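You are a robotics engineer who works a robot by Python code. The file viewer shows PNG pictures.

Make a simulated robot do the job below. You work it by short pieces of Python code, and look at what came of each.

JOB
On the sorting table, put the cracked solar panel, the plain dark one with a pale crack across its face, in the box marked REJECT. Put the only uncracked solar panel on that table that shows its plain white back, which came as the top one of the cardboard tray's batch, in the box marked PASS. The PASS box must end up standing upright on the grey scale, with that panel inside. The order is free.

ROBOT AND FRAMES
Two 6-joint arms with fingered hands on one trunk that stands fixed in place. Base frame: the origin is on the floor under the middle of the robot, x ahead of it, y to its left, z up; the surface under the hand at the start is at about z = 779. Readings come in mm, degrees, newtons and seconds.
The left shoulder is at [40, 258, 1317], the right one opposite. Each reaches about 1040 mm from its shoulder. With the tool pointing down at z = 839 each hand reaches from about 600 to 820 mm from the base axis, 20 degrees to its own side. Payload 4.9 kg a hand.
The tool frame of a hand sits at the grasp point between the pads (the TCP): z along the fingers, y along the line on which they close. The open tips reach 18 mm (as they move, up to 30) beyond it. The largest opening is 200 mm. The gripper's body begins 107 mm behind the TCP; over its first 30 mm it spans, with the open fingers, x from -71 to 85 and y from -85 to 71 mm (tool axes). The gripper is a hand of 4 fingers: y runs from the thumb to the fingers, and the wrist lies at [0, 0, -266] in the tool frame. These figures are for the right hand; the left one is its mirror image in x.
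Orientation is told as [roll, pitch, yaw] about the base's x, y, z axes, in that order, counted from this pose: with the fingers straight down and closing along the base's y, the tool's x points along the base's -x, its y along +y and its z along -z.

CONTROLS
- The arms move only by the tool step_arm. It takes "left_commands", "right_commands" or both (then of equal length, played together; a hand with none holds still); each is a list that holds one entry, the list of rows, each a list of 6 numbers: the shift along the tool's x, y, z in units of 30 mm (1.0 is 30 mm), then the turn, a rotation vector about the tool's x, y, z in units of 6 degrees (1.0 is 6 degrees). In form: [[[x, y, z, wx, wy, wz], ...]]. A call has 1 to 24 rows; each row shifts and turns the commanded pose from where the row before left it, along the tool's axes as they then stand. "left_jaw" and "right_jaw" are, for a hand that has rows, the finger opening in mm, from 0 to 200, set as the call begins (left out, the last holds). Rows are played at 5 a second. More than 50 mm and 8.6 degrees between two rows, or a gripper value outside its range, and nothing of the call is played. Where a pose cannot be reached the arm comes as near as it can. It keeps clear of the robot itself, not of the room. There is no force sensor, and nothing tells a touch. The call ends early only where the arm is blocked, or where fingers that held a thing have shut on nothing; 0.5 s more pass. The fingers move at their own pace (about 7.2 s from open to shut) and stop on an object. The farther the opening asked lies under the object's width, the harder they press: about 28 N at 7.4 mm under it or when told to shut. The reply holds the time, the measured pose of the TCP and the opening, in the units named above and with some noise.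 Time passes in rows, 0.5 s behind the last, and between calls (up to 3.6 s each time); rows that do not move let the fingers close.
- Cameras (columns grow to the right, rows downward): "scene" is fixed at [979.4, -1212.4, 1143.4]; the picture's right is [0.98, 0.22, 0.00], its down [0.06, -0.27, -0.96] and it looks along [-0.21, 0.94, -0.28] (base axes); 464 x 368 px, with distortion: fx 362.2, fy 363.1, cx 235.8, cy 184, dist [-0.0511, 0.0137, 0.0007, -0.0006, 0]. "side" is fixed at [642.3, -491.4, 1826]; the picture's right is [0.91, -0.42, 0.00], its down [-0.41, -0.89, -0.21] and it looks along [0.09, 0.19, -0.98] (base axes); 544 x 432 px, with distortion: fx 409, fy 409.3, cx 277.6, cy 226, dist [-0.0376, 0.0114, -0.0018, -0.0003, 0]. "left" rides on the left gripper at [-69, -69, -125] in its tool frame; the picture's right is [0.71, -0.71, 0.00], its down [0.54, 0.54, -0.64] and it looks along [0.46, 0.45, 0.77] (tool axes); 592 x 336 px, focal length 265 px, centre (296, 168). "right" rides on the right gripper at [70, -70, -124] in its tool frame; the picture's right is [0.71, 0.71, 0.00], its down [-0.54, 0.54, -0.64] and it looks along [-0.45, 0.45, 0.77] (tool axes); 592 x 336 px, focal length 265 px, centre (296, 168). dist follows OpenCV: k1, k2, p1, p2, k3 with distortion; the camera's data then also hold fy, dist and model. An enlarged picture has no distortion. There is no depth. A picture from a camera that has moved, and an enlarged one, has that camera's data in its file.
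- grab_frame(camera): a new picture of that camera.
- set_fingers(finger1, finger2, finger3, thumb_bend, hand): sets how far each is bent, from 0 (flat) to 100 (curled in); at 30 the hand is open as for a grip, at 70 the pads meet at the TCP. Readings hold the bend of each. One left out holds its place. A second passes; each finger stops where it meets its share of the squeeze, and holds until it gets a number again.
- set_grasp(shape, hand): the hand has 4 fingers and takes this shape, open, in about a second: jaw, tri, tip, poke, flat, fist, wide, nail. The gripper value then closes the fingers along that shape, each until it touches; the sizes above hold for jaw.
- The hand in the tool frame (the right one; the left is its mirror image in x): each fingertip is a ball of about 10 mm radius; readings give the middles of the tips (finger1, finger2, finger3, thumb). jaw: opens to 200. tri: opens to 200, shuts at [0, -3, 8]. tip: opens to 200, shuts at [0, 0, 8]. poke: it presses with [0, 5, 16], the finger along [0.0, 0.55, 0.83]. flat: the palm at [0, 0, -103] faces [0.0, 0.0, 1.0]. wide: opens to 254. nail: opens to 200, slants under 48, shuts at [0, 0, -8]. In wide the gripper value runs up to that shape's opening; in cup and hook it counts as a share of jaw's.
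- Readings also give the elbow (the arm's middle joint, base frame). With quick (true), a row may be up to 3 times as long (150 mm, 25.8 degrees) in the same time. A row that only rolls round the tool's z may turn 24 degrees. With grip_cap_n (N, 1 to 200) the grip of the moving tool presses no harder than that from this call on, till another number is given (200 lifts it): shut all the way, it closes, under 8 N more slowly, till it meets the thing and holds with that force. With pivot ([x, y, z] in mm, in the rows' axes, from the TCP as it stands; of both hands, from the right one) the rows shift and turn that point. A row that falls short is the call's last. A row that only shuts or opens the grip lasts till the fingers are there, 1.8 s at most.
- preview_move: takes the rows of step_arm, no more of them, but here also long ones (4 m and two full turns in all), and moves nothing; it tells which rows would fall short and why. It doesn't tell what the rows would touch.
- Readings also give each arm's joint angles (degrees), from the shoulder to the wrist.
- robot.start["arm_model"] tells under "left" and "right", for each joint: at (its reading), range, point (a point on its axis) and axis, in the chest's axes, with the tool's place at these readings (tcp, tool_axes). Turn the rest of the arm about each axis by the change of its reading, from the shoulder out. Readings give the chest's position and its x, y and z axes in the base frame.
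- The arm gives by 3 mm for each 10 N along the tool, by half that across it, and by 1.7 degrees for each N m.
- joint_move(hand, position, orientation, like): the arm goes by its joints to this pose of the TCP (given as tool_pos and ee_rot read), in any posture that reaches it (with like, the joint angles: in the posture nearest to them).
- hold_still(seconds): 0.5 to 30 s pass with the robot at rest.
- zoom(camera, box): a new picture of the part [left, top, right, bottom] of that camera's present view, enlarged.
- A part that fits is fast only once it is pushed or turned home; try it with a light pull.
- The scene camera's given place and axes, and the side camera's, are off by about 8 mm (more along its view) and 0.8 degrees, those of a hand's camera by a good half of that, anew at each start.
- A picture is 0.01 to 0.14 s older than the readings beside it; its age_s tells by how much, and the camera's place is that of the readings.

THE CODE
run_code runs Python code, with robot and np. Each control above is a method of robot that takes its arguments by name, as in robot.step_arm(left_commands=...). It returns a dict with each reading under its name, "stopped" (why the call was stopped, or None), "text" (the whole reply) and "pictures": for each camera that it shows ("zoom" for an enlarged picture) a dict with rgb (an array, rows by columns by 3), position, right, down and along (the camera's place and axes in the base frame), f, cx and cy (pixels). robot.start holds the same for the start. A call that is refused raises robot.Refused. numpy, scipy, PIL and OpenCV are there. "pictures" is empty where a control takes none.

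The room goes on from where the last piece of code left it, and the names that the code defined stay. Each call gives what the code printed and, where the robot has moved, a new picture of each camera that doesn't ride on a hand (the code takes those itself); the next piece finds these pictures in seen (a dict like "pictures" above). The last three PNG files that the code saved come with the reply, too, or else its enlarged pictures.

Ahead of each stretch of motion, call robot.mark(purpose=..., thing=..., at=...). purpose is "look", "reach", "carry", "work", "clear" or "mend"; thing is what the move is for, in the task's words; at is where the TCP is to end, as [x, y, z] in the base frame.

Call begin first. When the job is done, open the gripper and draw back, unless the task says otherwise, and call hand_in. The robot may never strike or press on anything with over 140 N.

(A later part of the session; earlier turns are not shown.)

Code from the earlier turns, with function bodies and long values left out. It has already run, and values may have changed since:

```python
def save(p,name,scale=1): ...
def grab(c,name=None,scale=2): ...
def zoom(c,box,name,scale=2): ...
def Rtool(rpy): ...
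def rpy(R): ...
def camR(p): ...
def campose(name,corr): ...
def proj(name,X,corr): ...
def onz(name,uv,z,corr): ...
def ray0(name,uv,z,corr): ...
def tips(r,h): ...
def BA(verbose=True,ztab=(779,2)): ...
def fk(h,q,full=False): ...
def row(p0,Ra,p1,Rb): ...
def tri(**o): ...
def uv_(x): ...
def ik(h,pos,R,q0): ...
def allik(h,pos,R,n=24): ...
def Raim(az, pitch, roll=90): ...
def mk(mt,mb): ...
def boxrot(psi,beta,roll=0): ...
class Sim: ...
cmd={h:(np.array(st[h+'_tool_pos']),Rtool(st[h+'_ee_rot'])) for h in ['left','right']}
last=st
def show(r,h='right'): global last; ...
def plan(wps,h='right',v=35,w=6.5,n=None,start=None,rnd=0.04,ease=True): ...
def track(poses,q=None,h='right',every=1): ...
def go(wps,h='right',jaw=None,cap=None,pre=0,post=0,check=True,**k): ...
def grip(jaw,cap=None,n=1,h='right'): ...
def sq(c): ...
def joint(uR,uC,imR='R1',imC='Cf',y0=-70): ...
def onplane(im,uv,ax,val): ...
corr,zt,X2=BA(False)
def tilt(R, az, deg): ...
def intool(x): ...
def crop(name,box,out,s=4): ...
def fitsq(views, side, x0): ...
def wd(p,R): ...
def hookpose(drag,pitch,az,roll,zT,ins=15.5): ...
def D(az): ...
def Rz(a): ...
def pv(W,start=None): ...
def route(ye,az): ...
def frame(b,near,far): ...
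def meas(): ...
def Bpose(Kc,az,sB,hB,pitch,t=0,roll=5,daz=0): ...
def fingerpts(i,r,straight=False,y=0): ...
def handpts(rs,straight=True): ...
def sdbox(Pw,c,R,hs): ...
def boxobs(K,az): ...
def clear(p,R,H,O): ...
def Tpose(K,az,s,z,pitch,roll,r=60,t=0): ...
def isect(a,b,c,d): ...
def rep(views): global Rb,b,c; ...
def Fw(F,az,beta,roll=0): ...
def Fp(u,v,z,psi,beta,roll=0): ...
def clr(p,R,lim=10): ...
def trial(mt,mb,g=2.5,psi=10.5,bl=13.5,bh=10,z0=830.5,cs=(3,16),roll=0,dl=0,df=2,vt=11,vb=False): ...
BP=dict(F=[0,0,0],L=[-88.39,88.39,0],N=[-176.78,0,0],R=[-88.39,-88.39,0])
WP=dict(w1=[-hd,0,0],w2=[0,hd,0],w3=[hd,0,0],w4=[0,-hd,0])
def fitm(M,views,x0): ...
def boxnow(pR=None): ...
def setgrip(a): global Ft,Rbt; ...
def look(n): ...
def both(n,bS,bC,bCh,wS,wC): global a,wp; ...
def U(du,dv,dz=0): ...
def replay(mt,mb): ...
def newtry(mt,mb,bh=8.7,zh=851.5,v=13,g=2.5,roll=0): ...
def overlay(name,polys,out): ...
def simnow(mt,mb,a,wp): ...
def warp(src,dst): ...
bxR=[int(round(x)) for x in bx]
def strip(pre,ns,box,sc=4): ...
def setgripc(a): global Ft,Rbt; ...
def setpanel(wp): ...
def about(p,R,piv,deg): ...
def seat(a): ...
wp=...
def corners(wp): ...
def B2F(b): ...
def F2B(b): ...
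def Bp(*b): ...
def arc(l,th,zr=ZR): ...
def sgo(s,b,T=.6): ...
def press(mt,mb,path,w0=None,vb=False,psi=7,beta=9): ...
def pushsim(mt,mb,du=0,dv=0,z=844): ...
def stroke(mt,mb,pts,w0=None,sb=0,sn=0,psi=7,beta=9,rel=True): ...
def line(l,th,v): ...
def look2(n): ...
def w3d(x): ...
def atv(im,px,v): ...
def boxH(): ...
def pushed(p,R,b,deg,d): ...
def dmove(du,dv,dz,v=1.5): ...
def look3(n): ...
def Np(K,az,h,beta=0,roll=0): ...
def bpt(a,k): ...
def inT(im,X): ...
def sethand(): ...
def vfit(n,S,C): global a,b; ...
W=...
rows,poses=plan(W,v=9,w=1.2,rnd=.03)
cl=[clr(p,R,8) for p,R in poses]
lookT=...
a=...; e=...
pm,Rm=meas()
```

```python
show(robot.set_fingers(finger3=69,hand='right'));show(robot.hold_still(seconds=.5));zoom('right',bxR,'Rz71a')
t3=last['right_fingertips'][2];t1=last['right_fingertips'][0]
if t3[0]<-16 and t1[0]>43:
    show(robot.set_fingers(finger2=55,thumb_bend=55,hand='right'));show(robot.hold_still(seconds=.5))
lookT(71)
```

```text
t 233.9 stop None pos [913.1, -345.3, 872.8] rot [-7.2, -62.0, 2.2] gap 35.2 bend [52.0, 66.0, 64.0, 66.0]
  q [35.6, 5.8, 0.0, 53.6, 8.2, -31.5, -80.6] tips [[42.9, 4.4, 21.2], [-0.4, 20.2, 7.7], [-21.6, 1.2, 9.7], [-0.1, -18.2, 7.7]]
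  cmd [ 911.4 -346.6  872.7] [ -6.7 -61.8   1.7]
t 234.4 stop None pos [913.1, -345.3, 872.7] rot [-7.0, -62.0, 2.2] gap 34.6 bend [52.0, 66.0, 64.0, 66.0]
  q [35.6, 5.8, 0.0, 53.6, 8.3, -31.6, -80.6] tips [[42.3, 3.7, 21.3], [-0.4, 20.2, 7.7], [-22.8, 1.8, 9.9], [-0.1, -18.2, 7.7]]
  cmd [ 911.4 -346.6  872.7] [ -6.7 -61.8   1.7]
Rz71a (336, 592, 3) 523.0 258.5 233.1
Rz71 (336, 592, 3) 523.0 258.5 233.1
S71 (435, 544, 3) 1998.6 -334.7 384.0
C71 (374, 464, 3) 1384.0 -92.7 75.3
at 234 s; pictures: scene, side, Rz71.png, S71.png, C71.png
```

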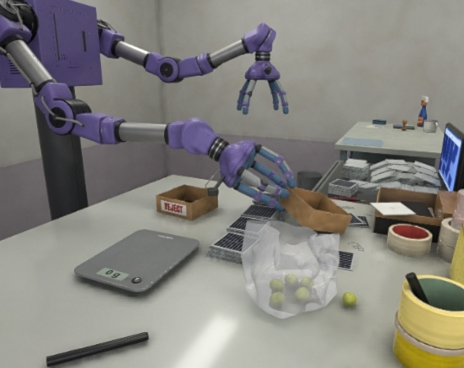

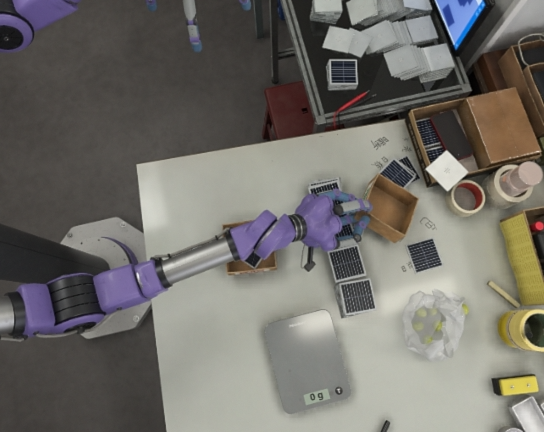

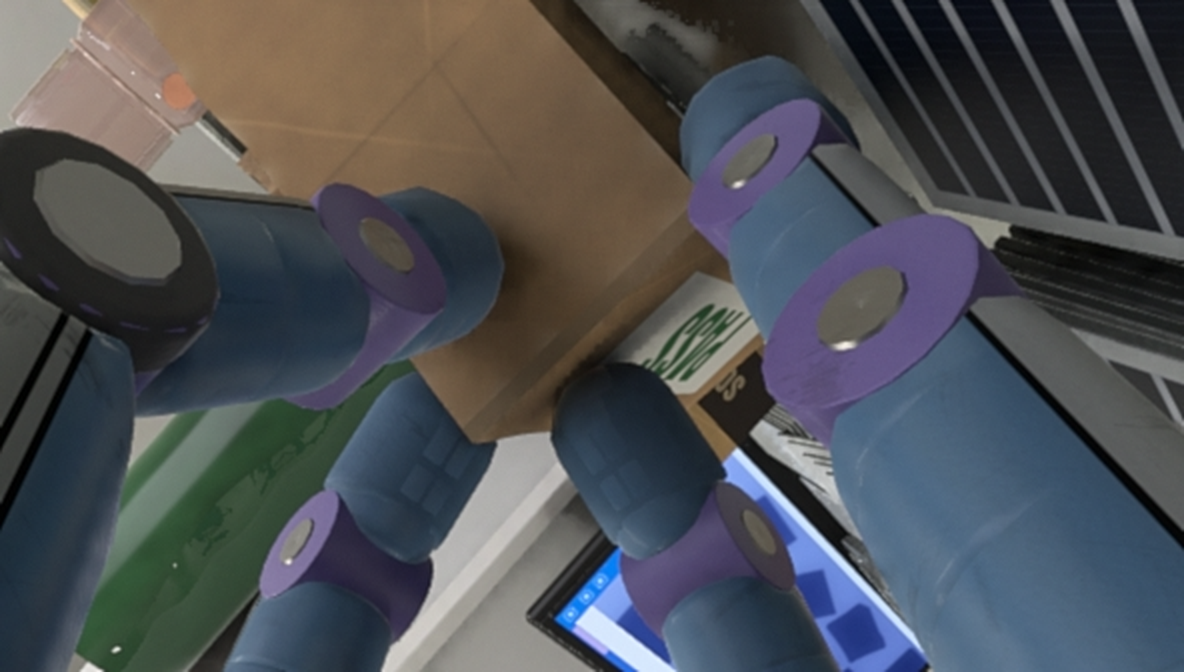

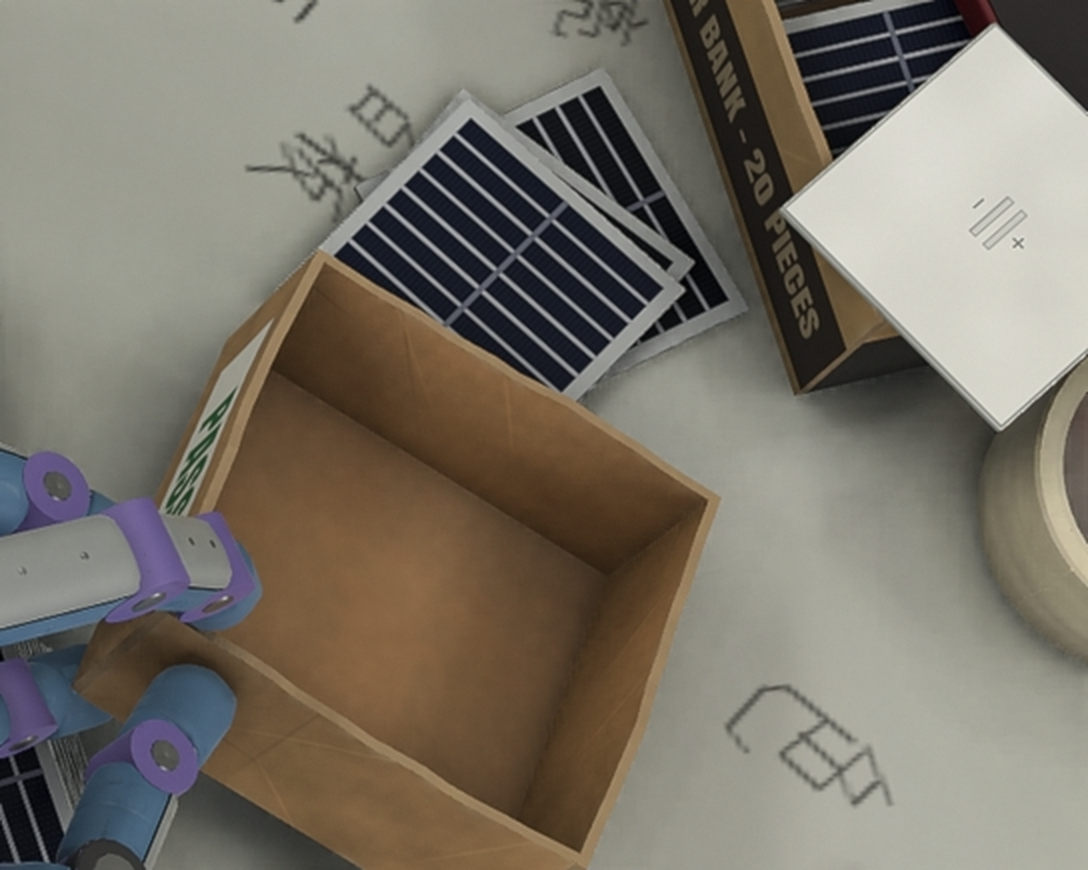

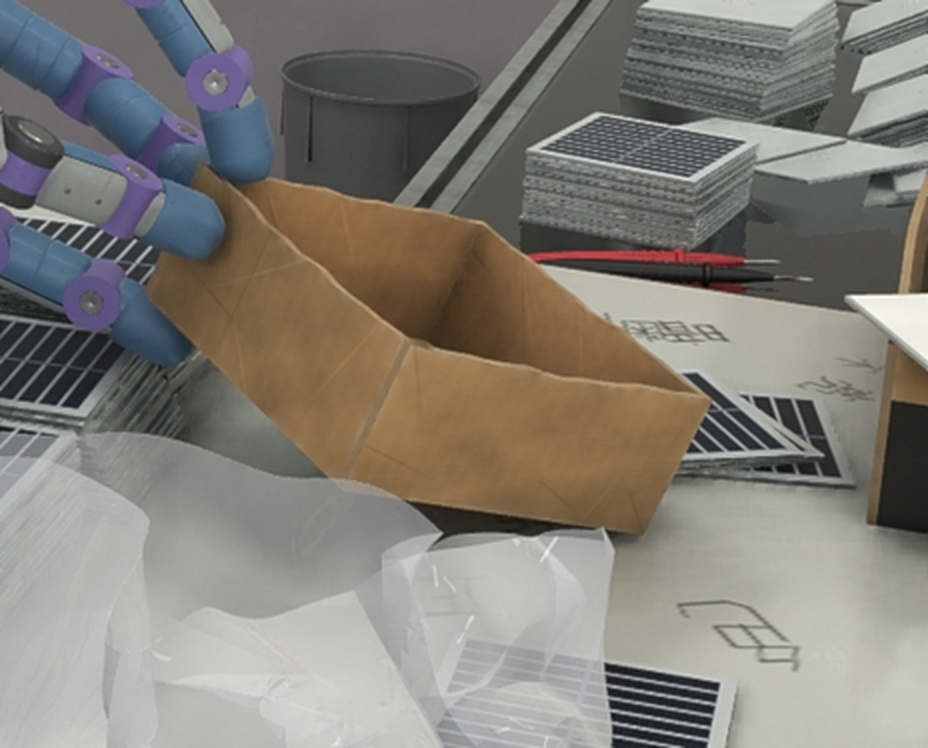

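```python
show(robot.set_fingers(finger2=58,thumb_bend=58,hand='right'));zoom('right',bxR,'Rz72a')
show(robot.set_fingers(finger3=69,hand='right'));show(robot.hold_still(seconds=.7))
lookT(72)
```

```text
t 235.3 stop None pos [913.2, -345.3, 872.8] rot [-7.0, -62.0, 2.2] gap 44.5 bend [53.0, 62.0, 64.0, 59.0]
  q [35.6, 5.8, 0.0, 53.6, 8.3, -31.6, -80.6] tips [[42.3, 3.7, 21.3], [-0.2, 30.3, 8.3], [-22.8, 1.8, 9.9], [0.2, -37.7, 7.7]]
  cmd [ 911.4 -346.6  872.7] [ -6.7 -61.8   1.7]
Rz72a (336, 592, 3) 523.0 258.5 233.1
t 236.2 stop None pos [913.1, -345.3, 872.7] rot [-7.0, -62.0, 2.2] gap 48.9 bend [52.0, 57.0, 64.0, 57.0]
  q [35.6, 5.8, 0.0, 53.6, 8.3, -31.6, -80.6] tips [[42.3, 2.8, 20.9], [-0.3, 42.6, 8.1], [-21.0, 0.5, 10.9], [-0.3, -41.4, 8.1]]
  cmd [ 911.4 -346.6  872.7] [ -6.7 -61.8   1.7]
t 236.9 stop None pos [913.1, -345.3, 872.8] rot [-7.0, -62.0, 2.2] gap 49.0 bend [52.0, 57.0, 64.0, 57.0]
  q [35.6, 5.8, 0.0, 53.6, 8.3, -31.6, -80.7] tips [[44.0, 2.3, 21.2], [-0.3, 42.6, 8.1], [-21.0, 0.5, 10.9], [-0.3, -41.4, 8.1]]
  cmd [ 911.4 -346.6  872.7] [ -6.7 -61.8   1.7]
Rz72 (336, 592, 3) 523.0 258.5 233.1
S72 (435, 544, 3) 1998.6 -334.7 384.0
C72 (374, 464, 3) 1384.0 -92.7 75.3
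at 237 s; pictures: scene, side, Rz72.png, S72.png, C72.png
```

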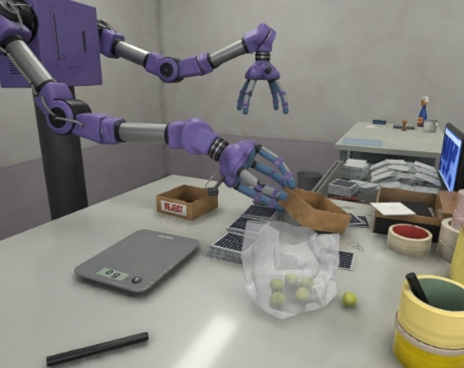

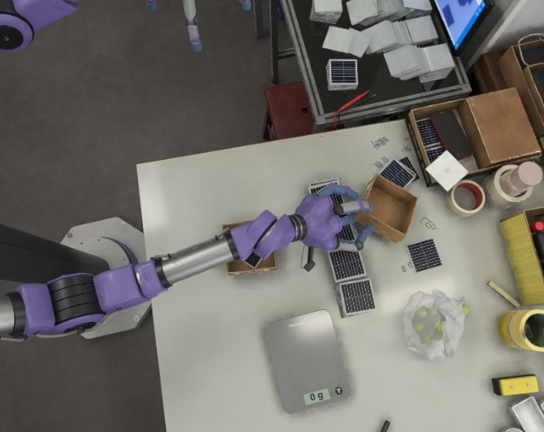

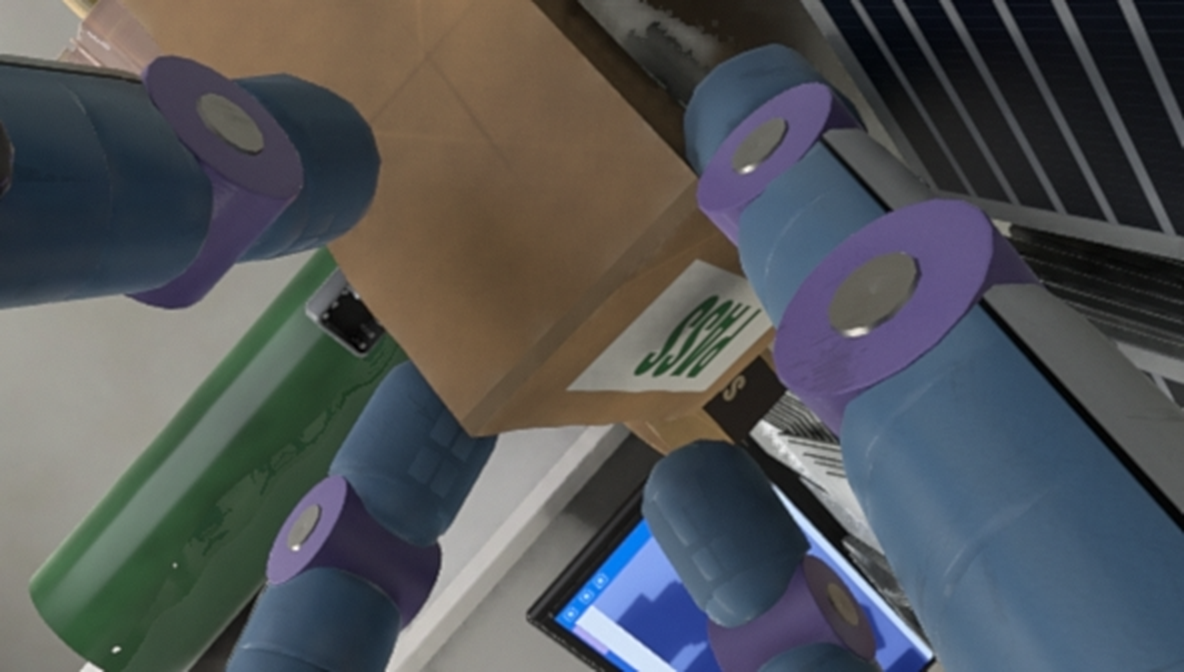

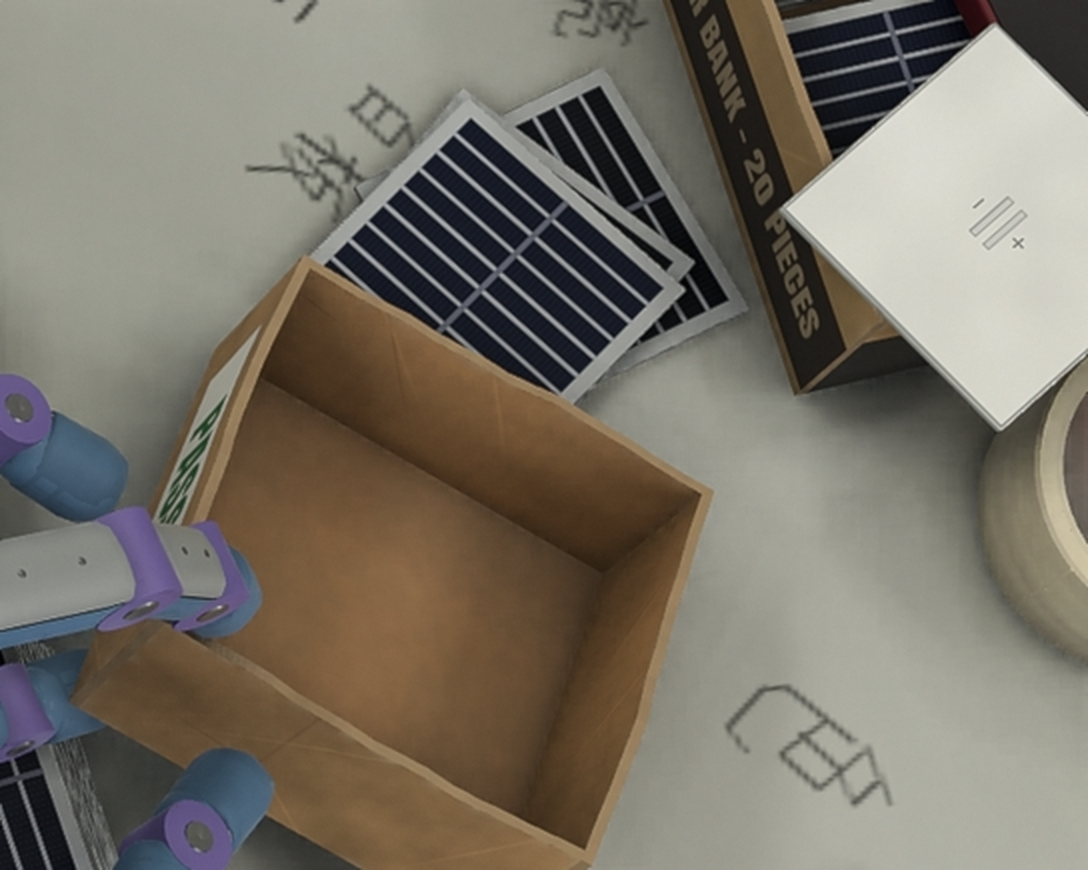

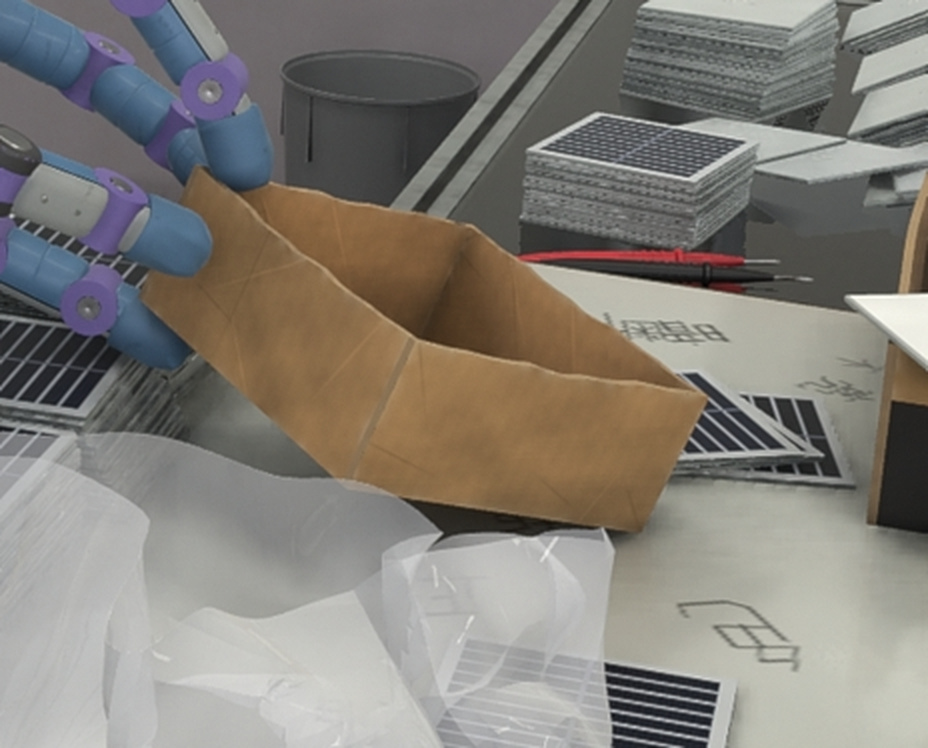

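```python
import inspect
a,e=fitm(BP,{'S72':dict(F=(714,491),L=(305,256),Lb=(210,355),Nb=(72,700)),'C72':dict(F=(709,395),L=(470,225),R=(415,339),N=(198,167),Fb=(640,532))},boxnow());print(a,e,F2B(a));seat(a)
print('kin',boxnow())
print(last['text'])
lookT(73)
```

```text
[-49.1 -30.7 824.9   3.8  19.3  -7. ] 3.8 [-65.1 -37.9 778.1   3.8  19.3  -7. ]
[array([ 11.8,   5.3, -58.6]), array([  3.5,  43.1, -11. ]), array([11.1,  0.4,  7.1]), array([  7.2, -40.7, -14.9])] side gaps [np.float64(18.00517009144932), np.float64(13.708780889566516)]
kin [-55.3 -29.  826.3   2.7  19.7  -0.1]
time: 236.9
left_tool_pos: [766.3, 236.8, 1025.7]
left_ee_rot: [-0.1, 0.0, -24.8]
left_finger_gap: 199.7
left_shape: jaw
left_bend: [30.0, 30.0, 30.0, 30.0]
left_fingertips: [[-109.9, 0.3, 8.3], [-0.2, 109.8, 7.7], [110.3, 0.2, 7.6], [-0.5, -109.9, 8.2]]
left_joint angles: [61.9, -1.9, 0.0, 50.4, 58.4, -147.0, 125.8]
left_elbow: [385.8, 245.2, 1168.0]
right_tool_pos: [913.1, -345.3, 872.8]
right_ee_rot: [-7.0, -62.0, 2.2]
right_finger_gap: 49.0
right_shape: fingers
right_bend: [52.0, 57.0, 64.0, 57.0]
right_fingertips: [[44.0, 2.3, 21.2], [-0.3, 42.6, 8.1], [-21.0, 0.5, 10.9], [-0.3, -41.4, 8.1]]
right_joint angles: [35.6, 5.8, 0.0, 53.6, 8.3, -31.6, -80.7]
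right_elbow: [284.0, -294.0, 1033.6]
chest position: [0.6, -0.3, 1317.4]
chest axes: [[1.0, 0.0, 0.0], [0.0, 1.0, 0.0], [0.0, 0.0, 1.0]]
Rz73 (336, 592, 3) 523.0 258.5 233.1
S73 (435, 544, 3) 1998.6 -334.7 384.0
C73 (374, 464, 3) 1384.0 -92.7 75.3
at 237 s; pictures: Rz73.png, S73.png, C73.png
```

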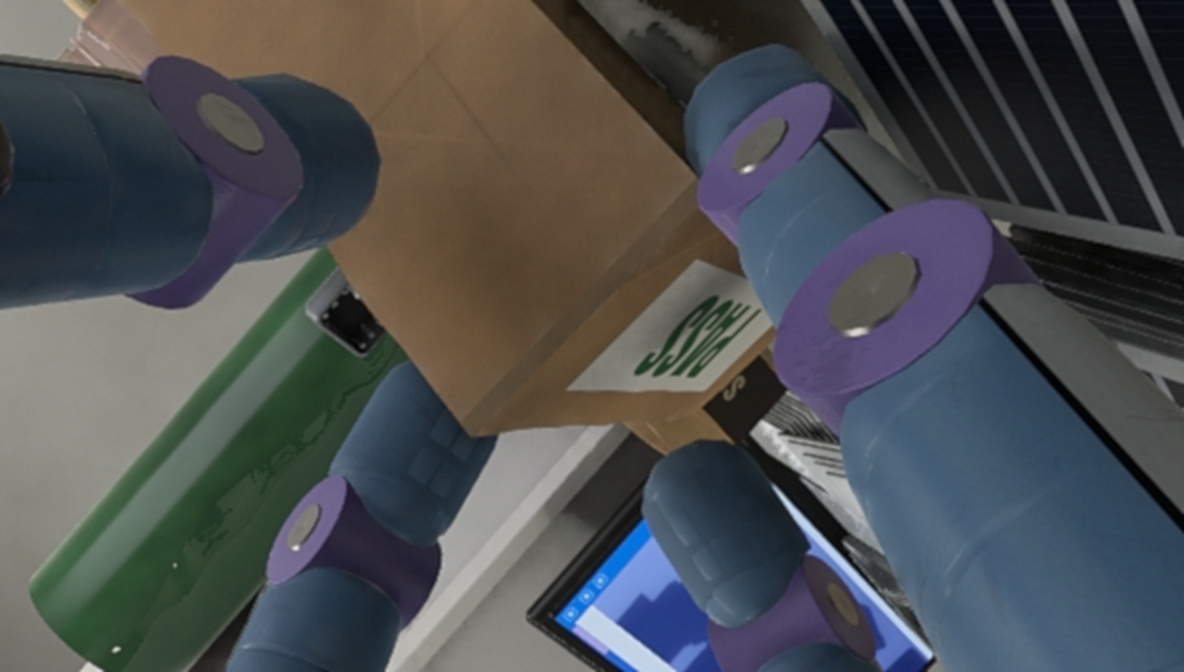

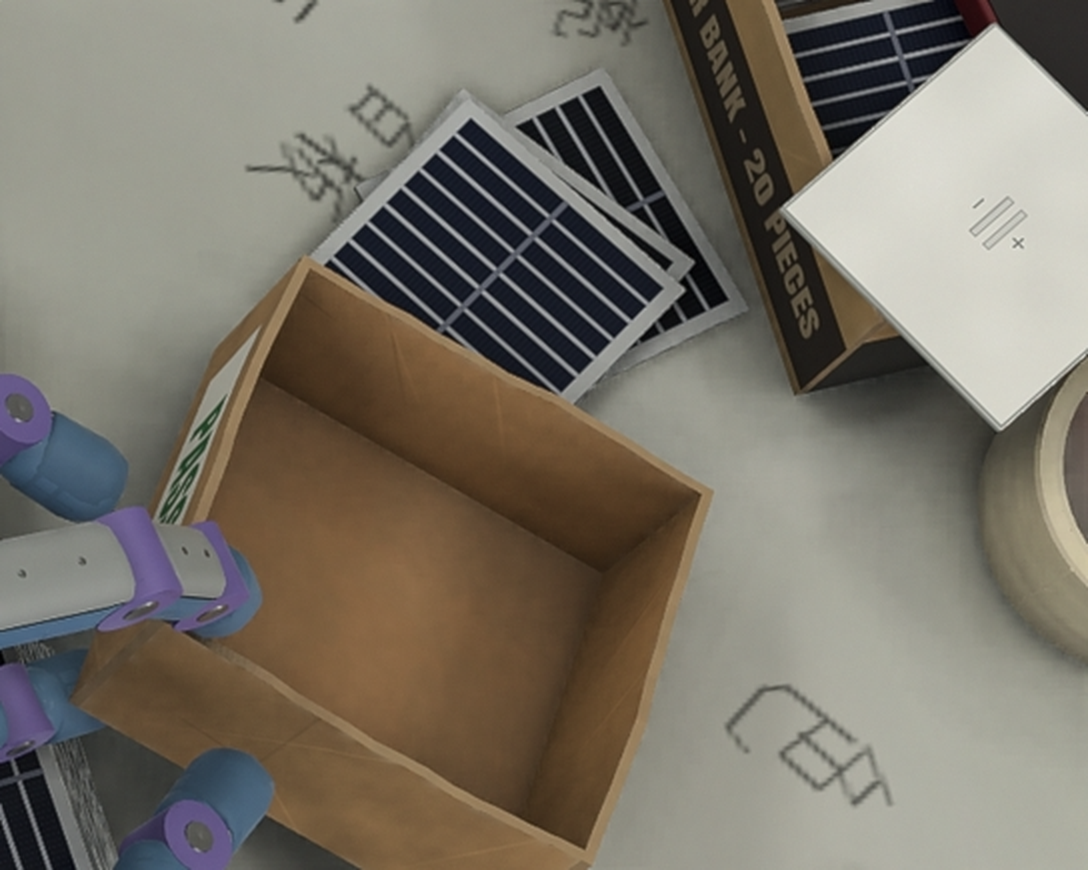

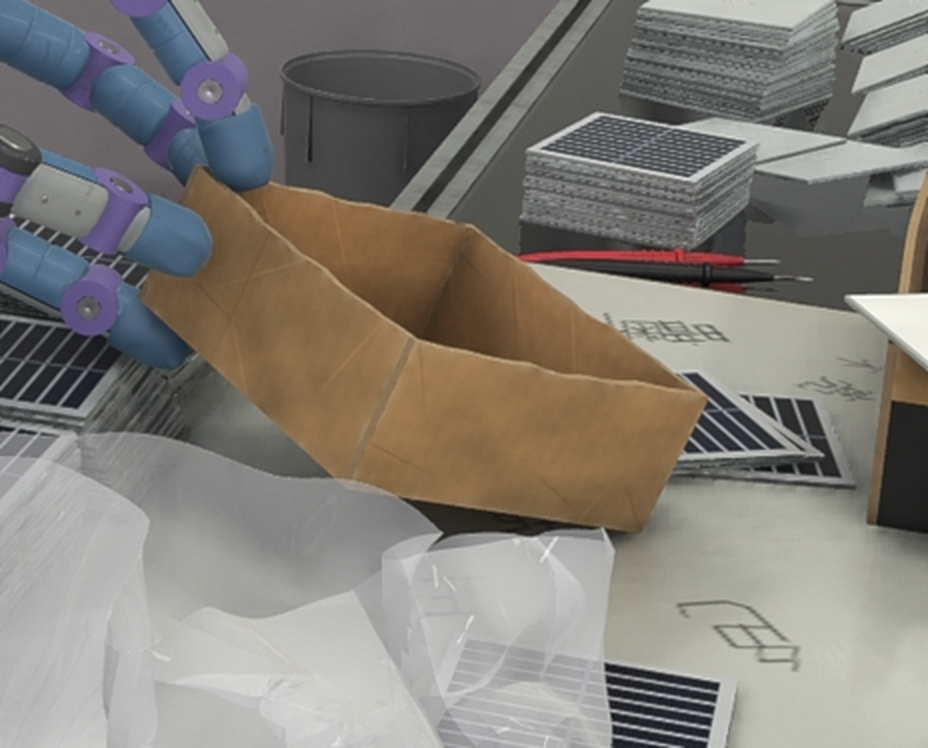

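```python
setgripc(a);sethand()
grab('side','side_o');grab('scene','scene_o');zoom('side',[340,80,520,240],'side_z')
print(cmd['right'][0],rpy(cmd['right'][1]))
for b in [(2,32.5,860,5,15,-7),(-8,33,846.5,5,15,-7),(-10.5,33,839,5,15,-7),(-10.5,33,839,5,10,-7),(-10.5,33,839,5,5,-7)]:
    p,R=Bp(*b);print(b,p,rpy(R),wd(p,R),clr(p,R))
```

```text
Ft [-39.7  -5.6 176.9]
side_z (435, 544, 3) 1097.4 -142.2 396.3
[ 911.4 -346.6  872.7] [ -6.7 -61.8   1.7]
(2, 32.5, 860, 5, 15, -7) [ 984.2 -293.8  942.5] [ -8.4 -66.    4.4] 751.0825776738023 {}
(-8, 33, 846.5, 5, 15, -7) [ 974.5 -291.3  929. ] [ -8.4 -66.    4.4] 746.956286743591 {'panel/box': 4.2}
(-10.5, 33, 839, 5, 15, -7) [ 972.  -290.8  921.5] [ -8.4 -66.    4.4] 747.5409477284074 {'panel/box': -1.0}
(-10.5, 33, 839, 5, 10, -7) [ 965.5 -290.   906.8] [-11.3 -70.9   7.1] 748.8357631684198 {'panel/box': -0.9}
(-10.5, 33, 839, 5, 5, -7) [ 960.3 -289.4  891.6] [-16.1 -75.7  11.7] 755.5539549986378 {'panel/box': -1.0}
at 237 s; pictures: side_o.png, scene_o.png, side_z.png
```

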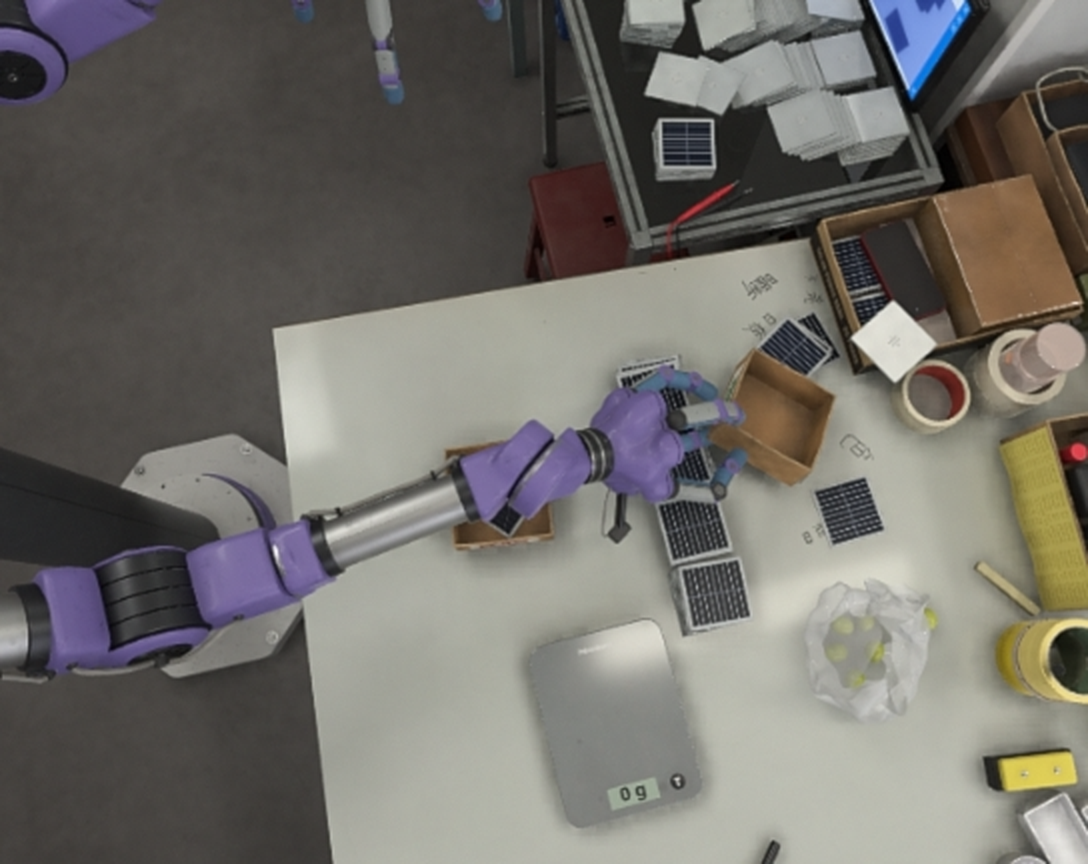

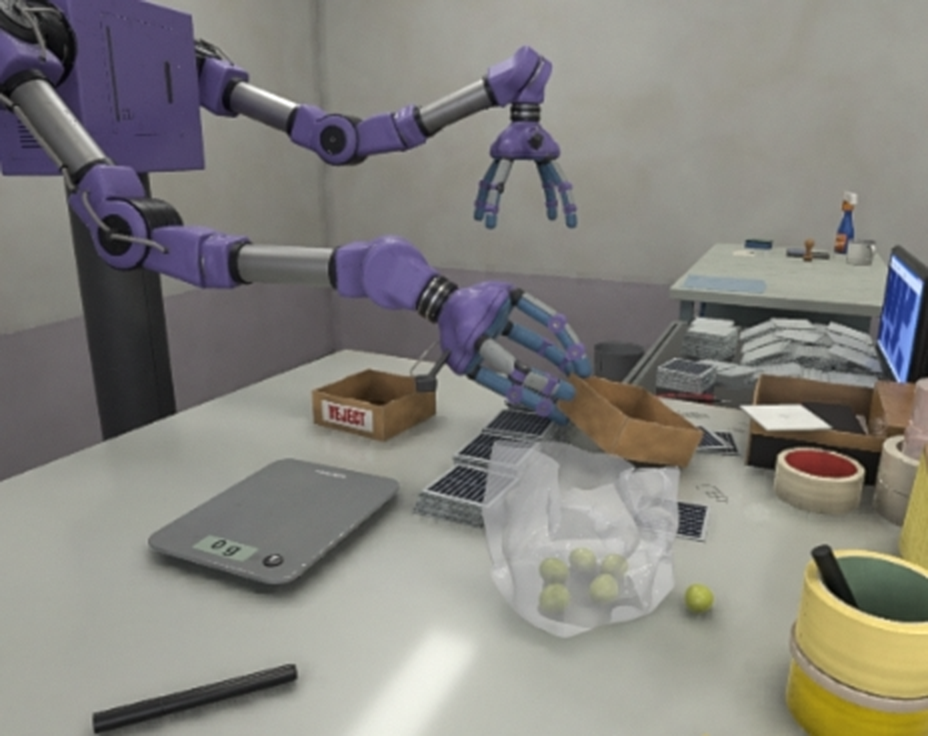

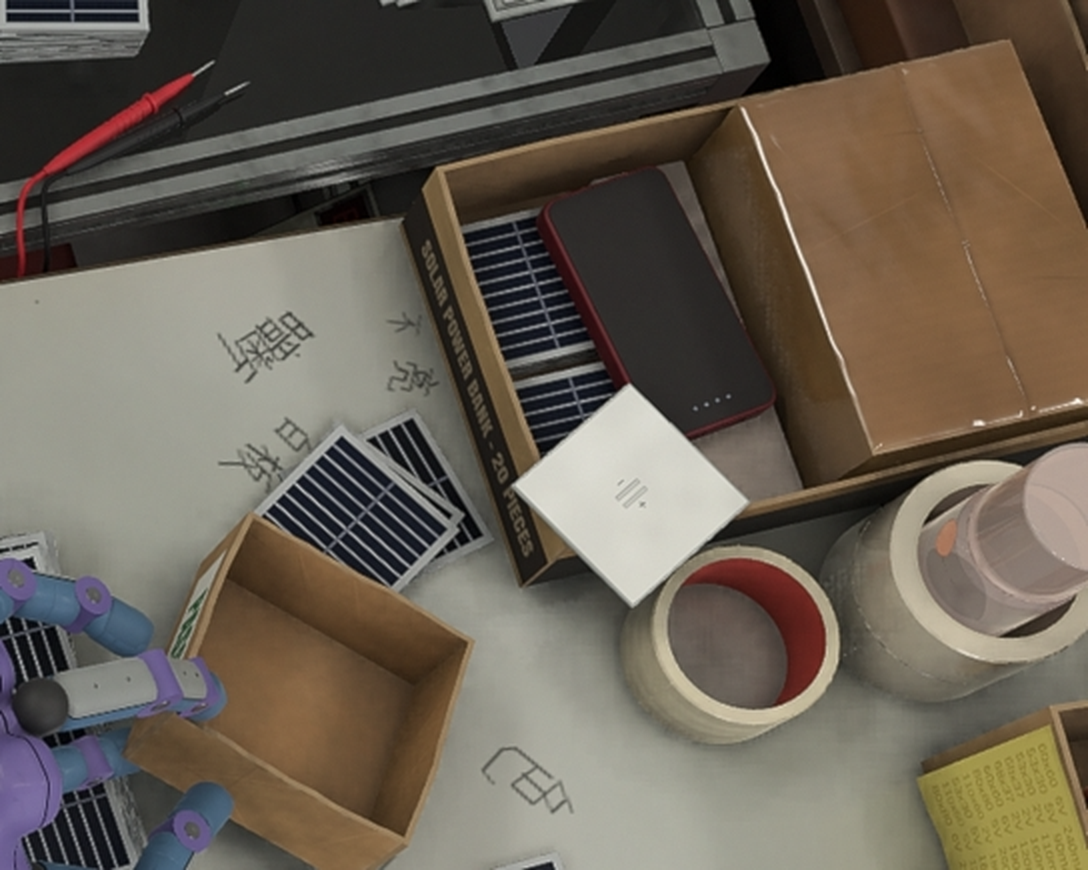

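```python
w1_=Bp(-62,-28,815,4,18,-6);w2_=Bp(-42,12,864,5,15,-4)
robot.mark(purpose='reach',thing='white-backed solar panel, with the PASS box corner',at=[float(x) for x in w2_[0]])
go([w1_,w2_],v=12,w=1.5)
look3(74)
```

```text
t 239.2 stop None pos [937.4, -305.8, 946.3] rot [-1.5, -66.3, -2.6] gap 49.0 bend [52.0, 57.0, 64.0, 57.0]
  q [38.2, 2.8, 0.0, 57.8, 6.3, -34.7, -76.5] tips [[44.0, 2.3, 21.2], [-0.3, 42.6, 8.1], [-21.0, 0.5, 10.9], [-0.3, -41.4, 8.1]]
  cmd [ 936.7 -307.   946.7] [ -1.2 -66.4  -2.9]
   ["right joints allow a turn about the tool's z of: [250.0, -90.0]"]
Rz74 (336, 592, 3) 523.0 258.5 233.1
S74 (435, 544, 3) 1987.9 -459.8 496.1
C74 (374, 464, 3) 2180.4 -660.7 59.4
at 239 s; pictures: scene, side, Rz74.png, S74.png, C74.png
```

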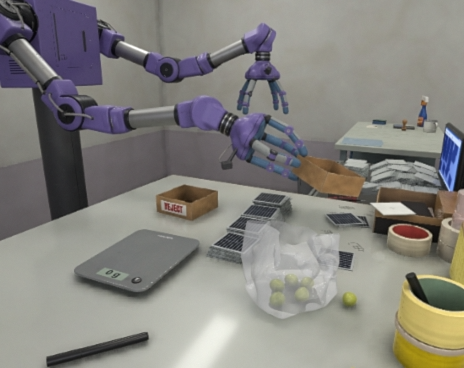

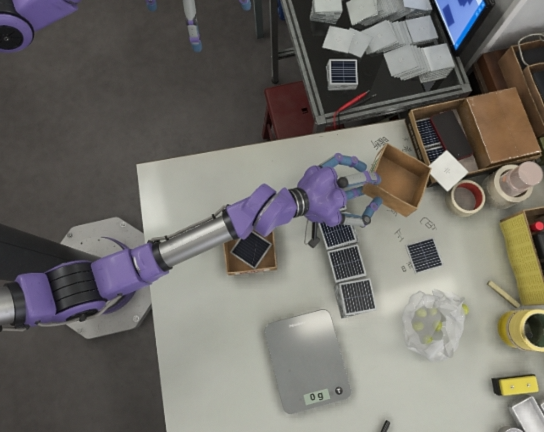

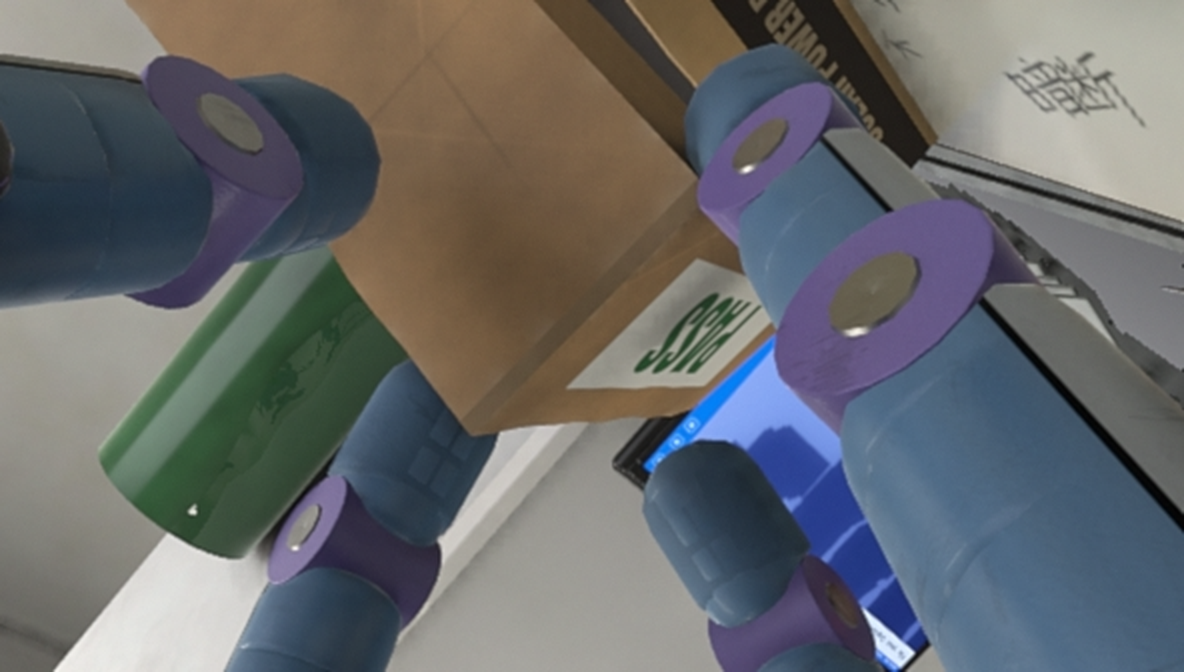

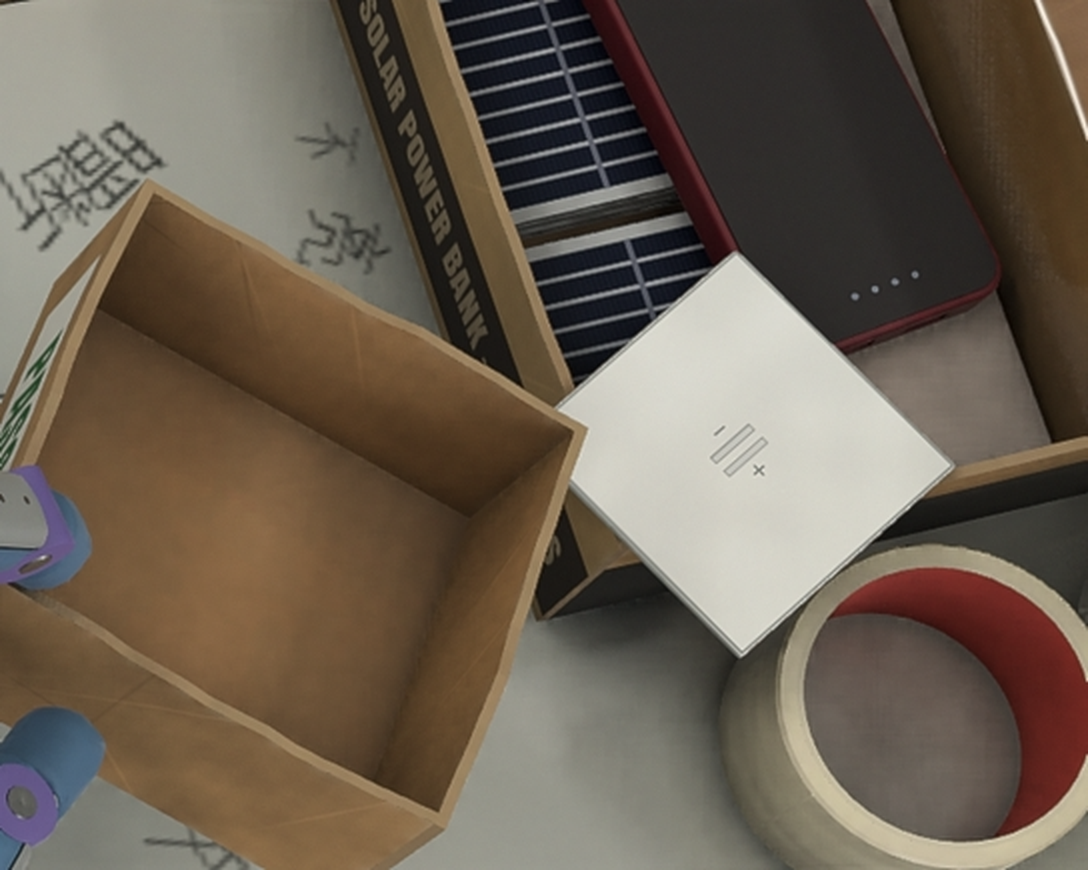

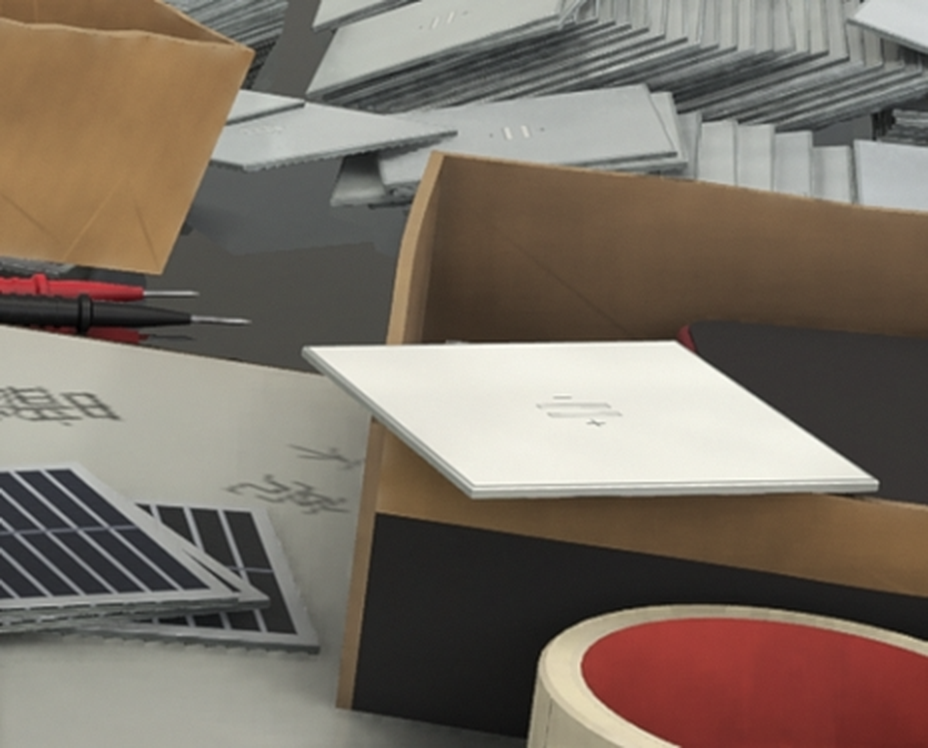

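```python
vfit(74,[(588,426),(149,179),(445,826)],[(254,50),(162,274)])
print('kin',F2B(boxnow()),'cmd',F2B(boxnow(cmd['right'])))
w,e=fitm(WP,{'S74':dict(w2=(737,251),w3=(957,467),w4=(742,654)),'C74':dict(w1=(303,347),w2=(677,341),w3=(879,480),w4=(472,486))},wp);print(w,e,corners(w))
```

```text
box [-30.2  14.7 910.2   4.1  15.6  -4.3] 2.3 vertex [-43.3  10.1 862.1] [-43.2  10.1 862.2]
[array([ 11.7,   4.3, -59.1]), array([  2.6,  41.9, -11.6]), array([10.7, -0.7,  6.5]), array([  7.4, -41.9, -15.6])] side gaps [np.float64(17.783256046294856), np.float64(14.34389674696618)]
kin [-41.6  13.3 863.5   5.   15.   -4.1] cmd [-42.  12. 864.   5.  15.  -4.]
[ 37.8  17.7 842.5 -17.9  -0.2  -0.1] 1.8 [[-15.6  35.  842.4]
 [ 55.   71.1 842.5]
 [ 91.1   0.5 842.7]
 [ 20.5 -35.6 842.6]]
at 239 s; pictures: none, as the robot has not moved
```

```python
setgripc(a)
ang=(4.1,15.6,-4.3)
W_=[Bp(-2,31.5,860,*ang),Bp(-8,32.5,847,*ang)]
robot.mark(purpose='reach',thing='white-backed solar panel, with the PASS box corner',at=[float(x) for x in W_[-1][0]])
go(W_,v=6,w=1.5,rnd=0.02)
look3(75)
```

```text
Ft [-37.5  -7.3 176.8]
t 242.2 stop None pos [978.4, -289.8, 930.8] rot [-1.5, -66.3, -2.6] gap 48.9 bend [52.0, 57.0, 64.0, 57.0]
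  q [48.0, 1.2, 0.0, 38.9, -1.4, -24.2, -75.5] tips [[44.0, 2.3, 21.2], [-0.3, 42.6, 8.1], [-21.0, 0.5, 10.9], [-0.3, -41.4, 8.1]]
  cmd [ 975.9 -292.2  931.5] [ -1.4 -66.3  -2.7]
   ["right joints allow a turn about the tool's z of: [250.0, -90.0]"]
Rz75 (336, 592, 3) 523.0 258.5 233.1
S75 (435, 544, 3) 1987.9 -459.8 496.1
C75 (374, 464, 3) 2180.4 -660.7 59.4
at 242 s; pictures: scene, side, Rz75.png, S75.png, C75.png
```

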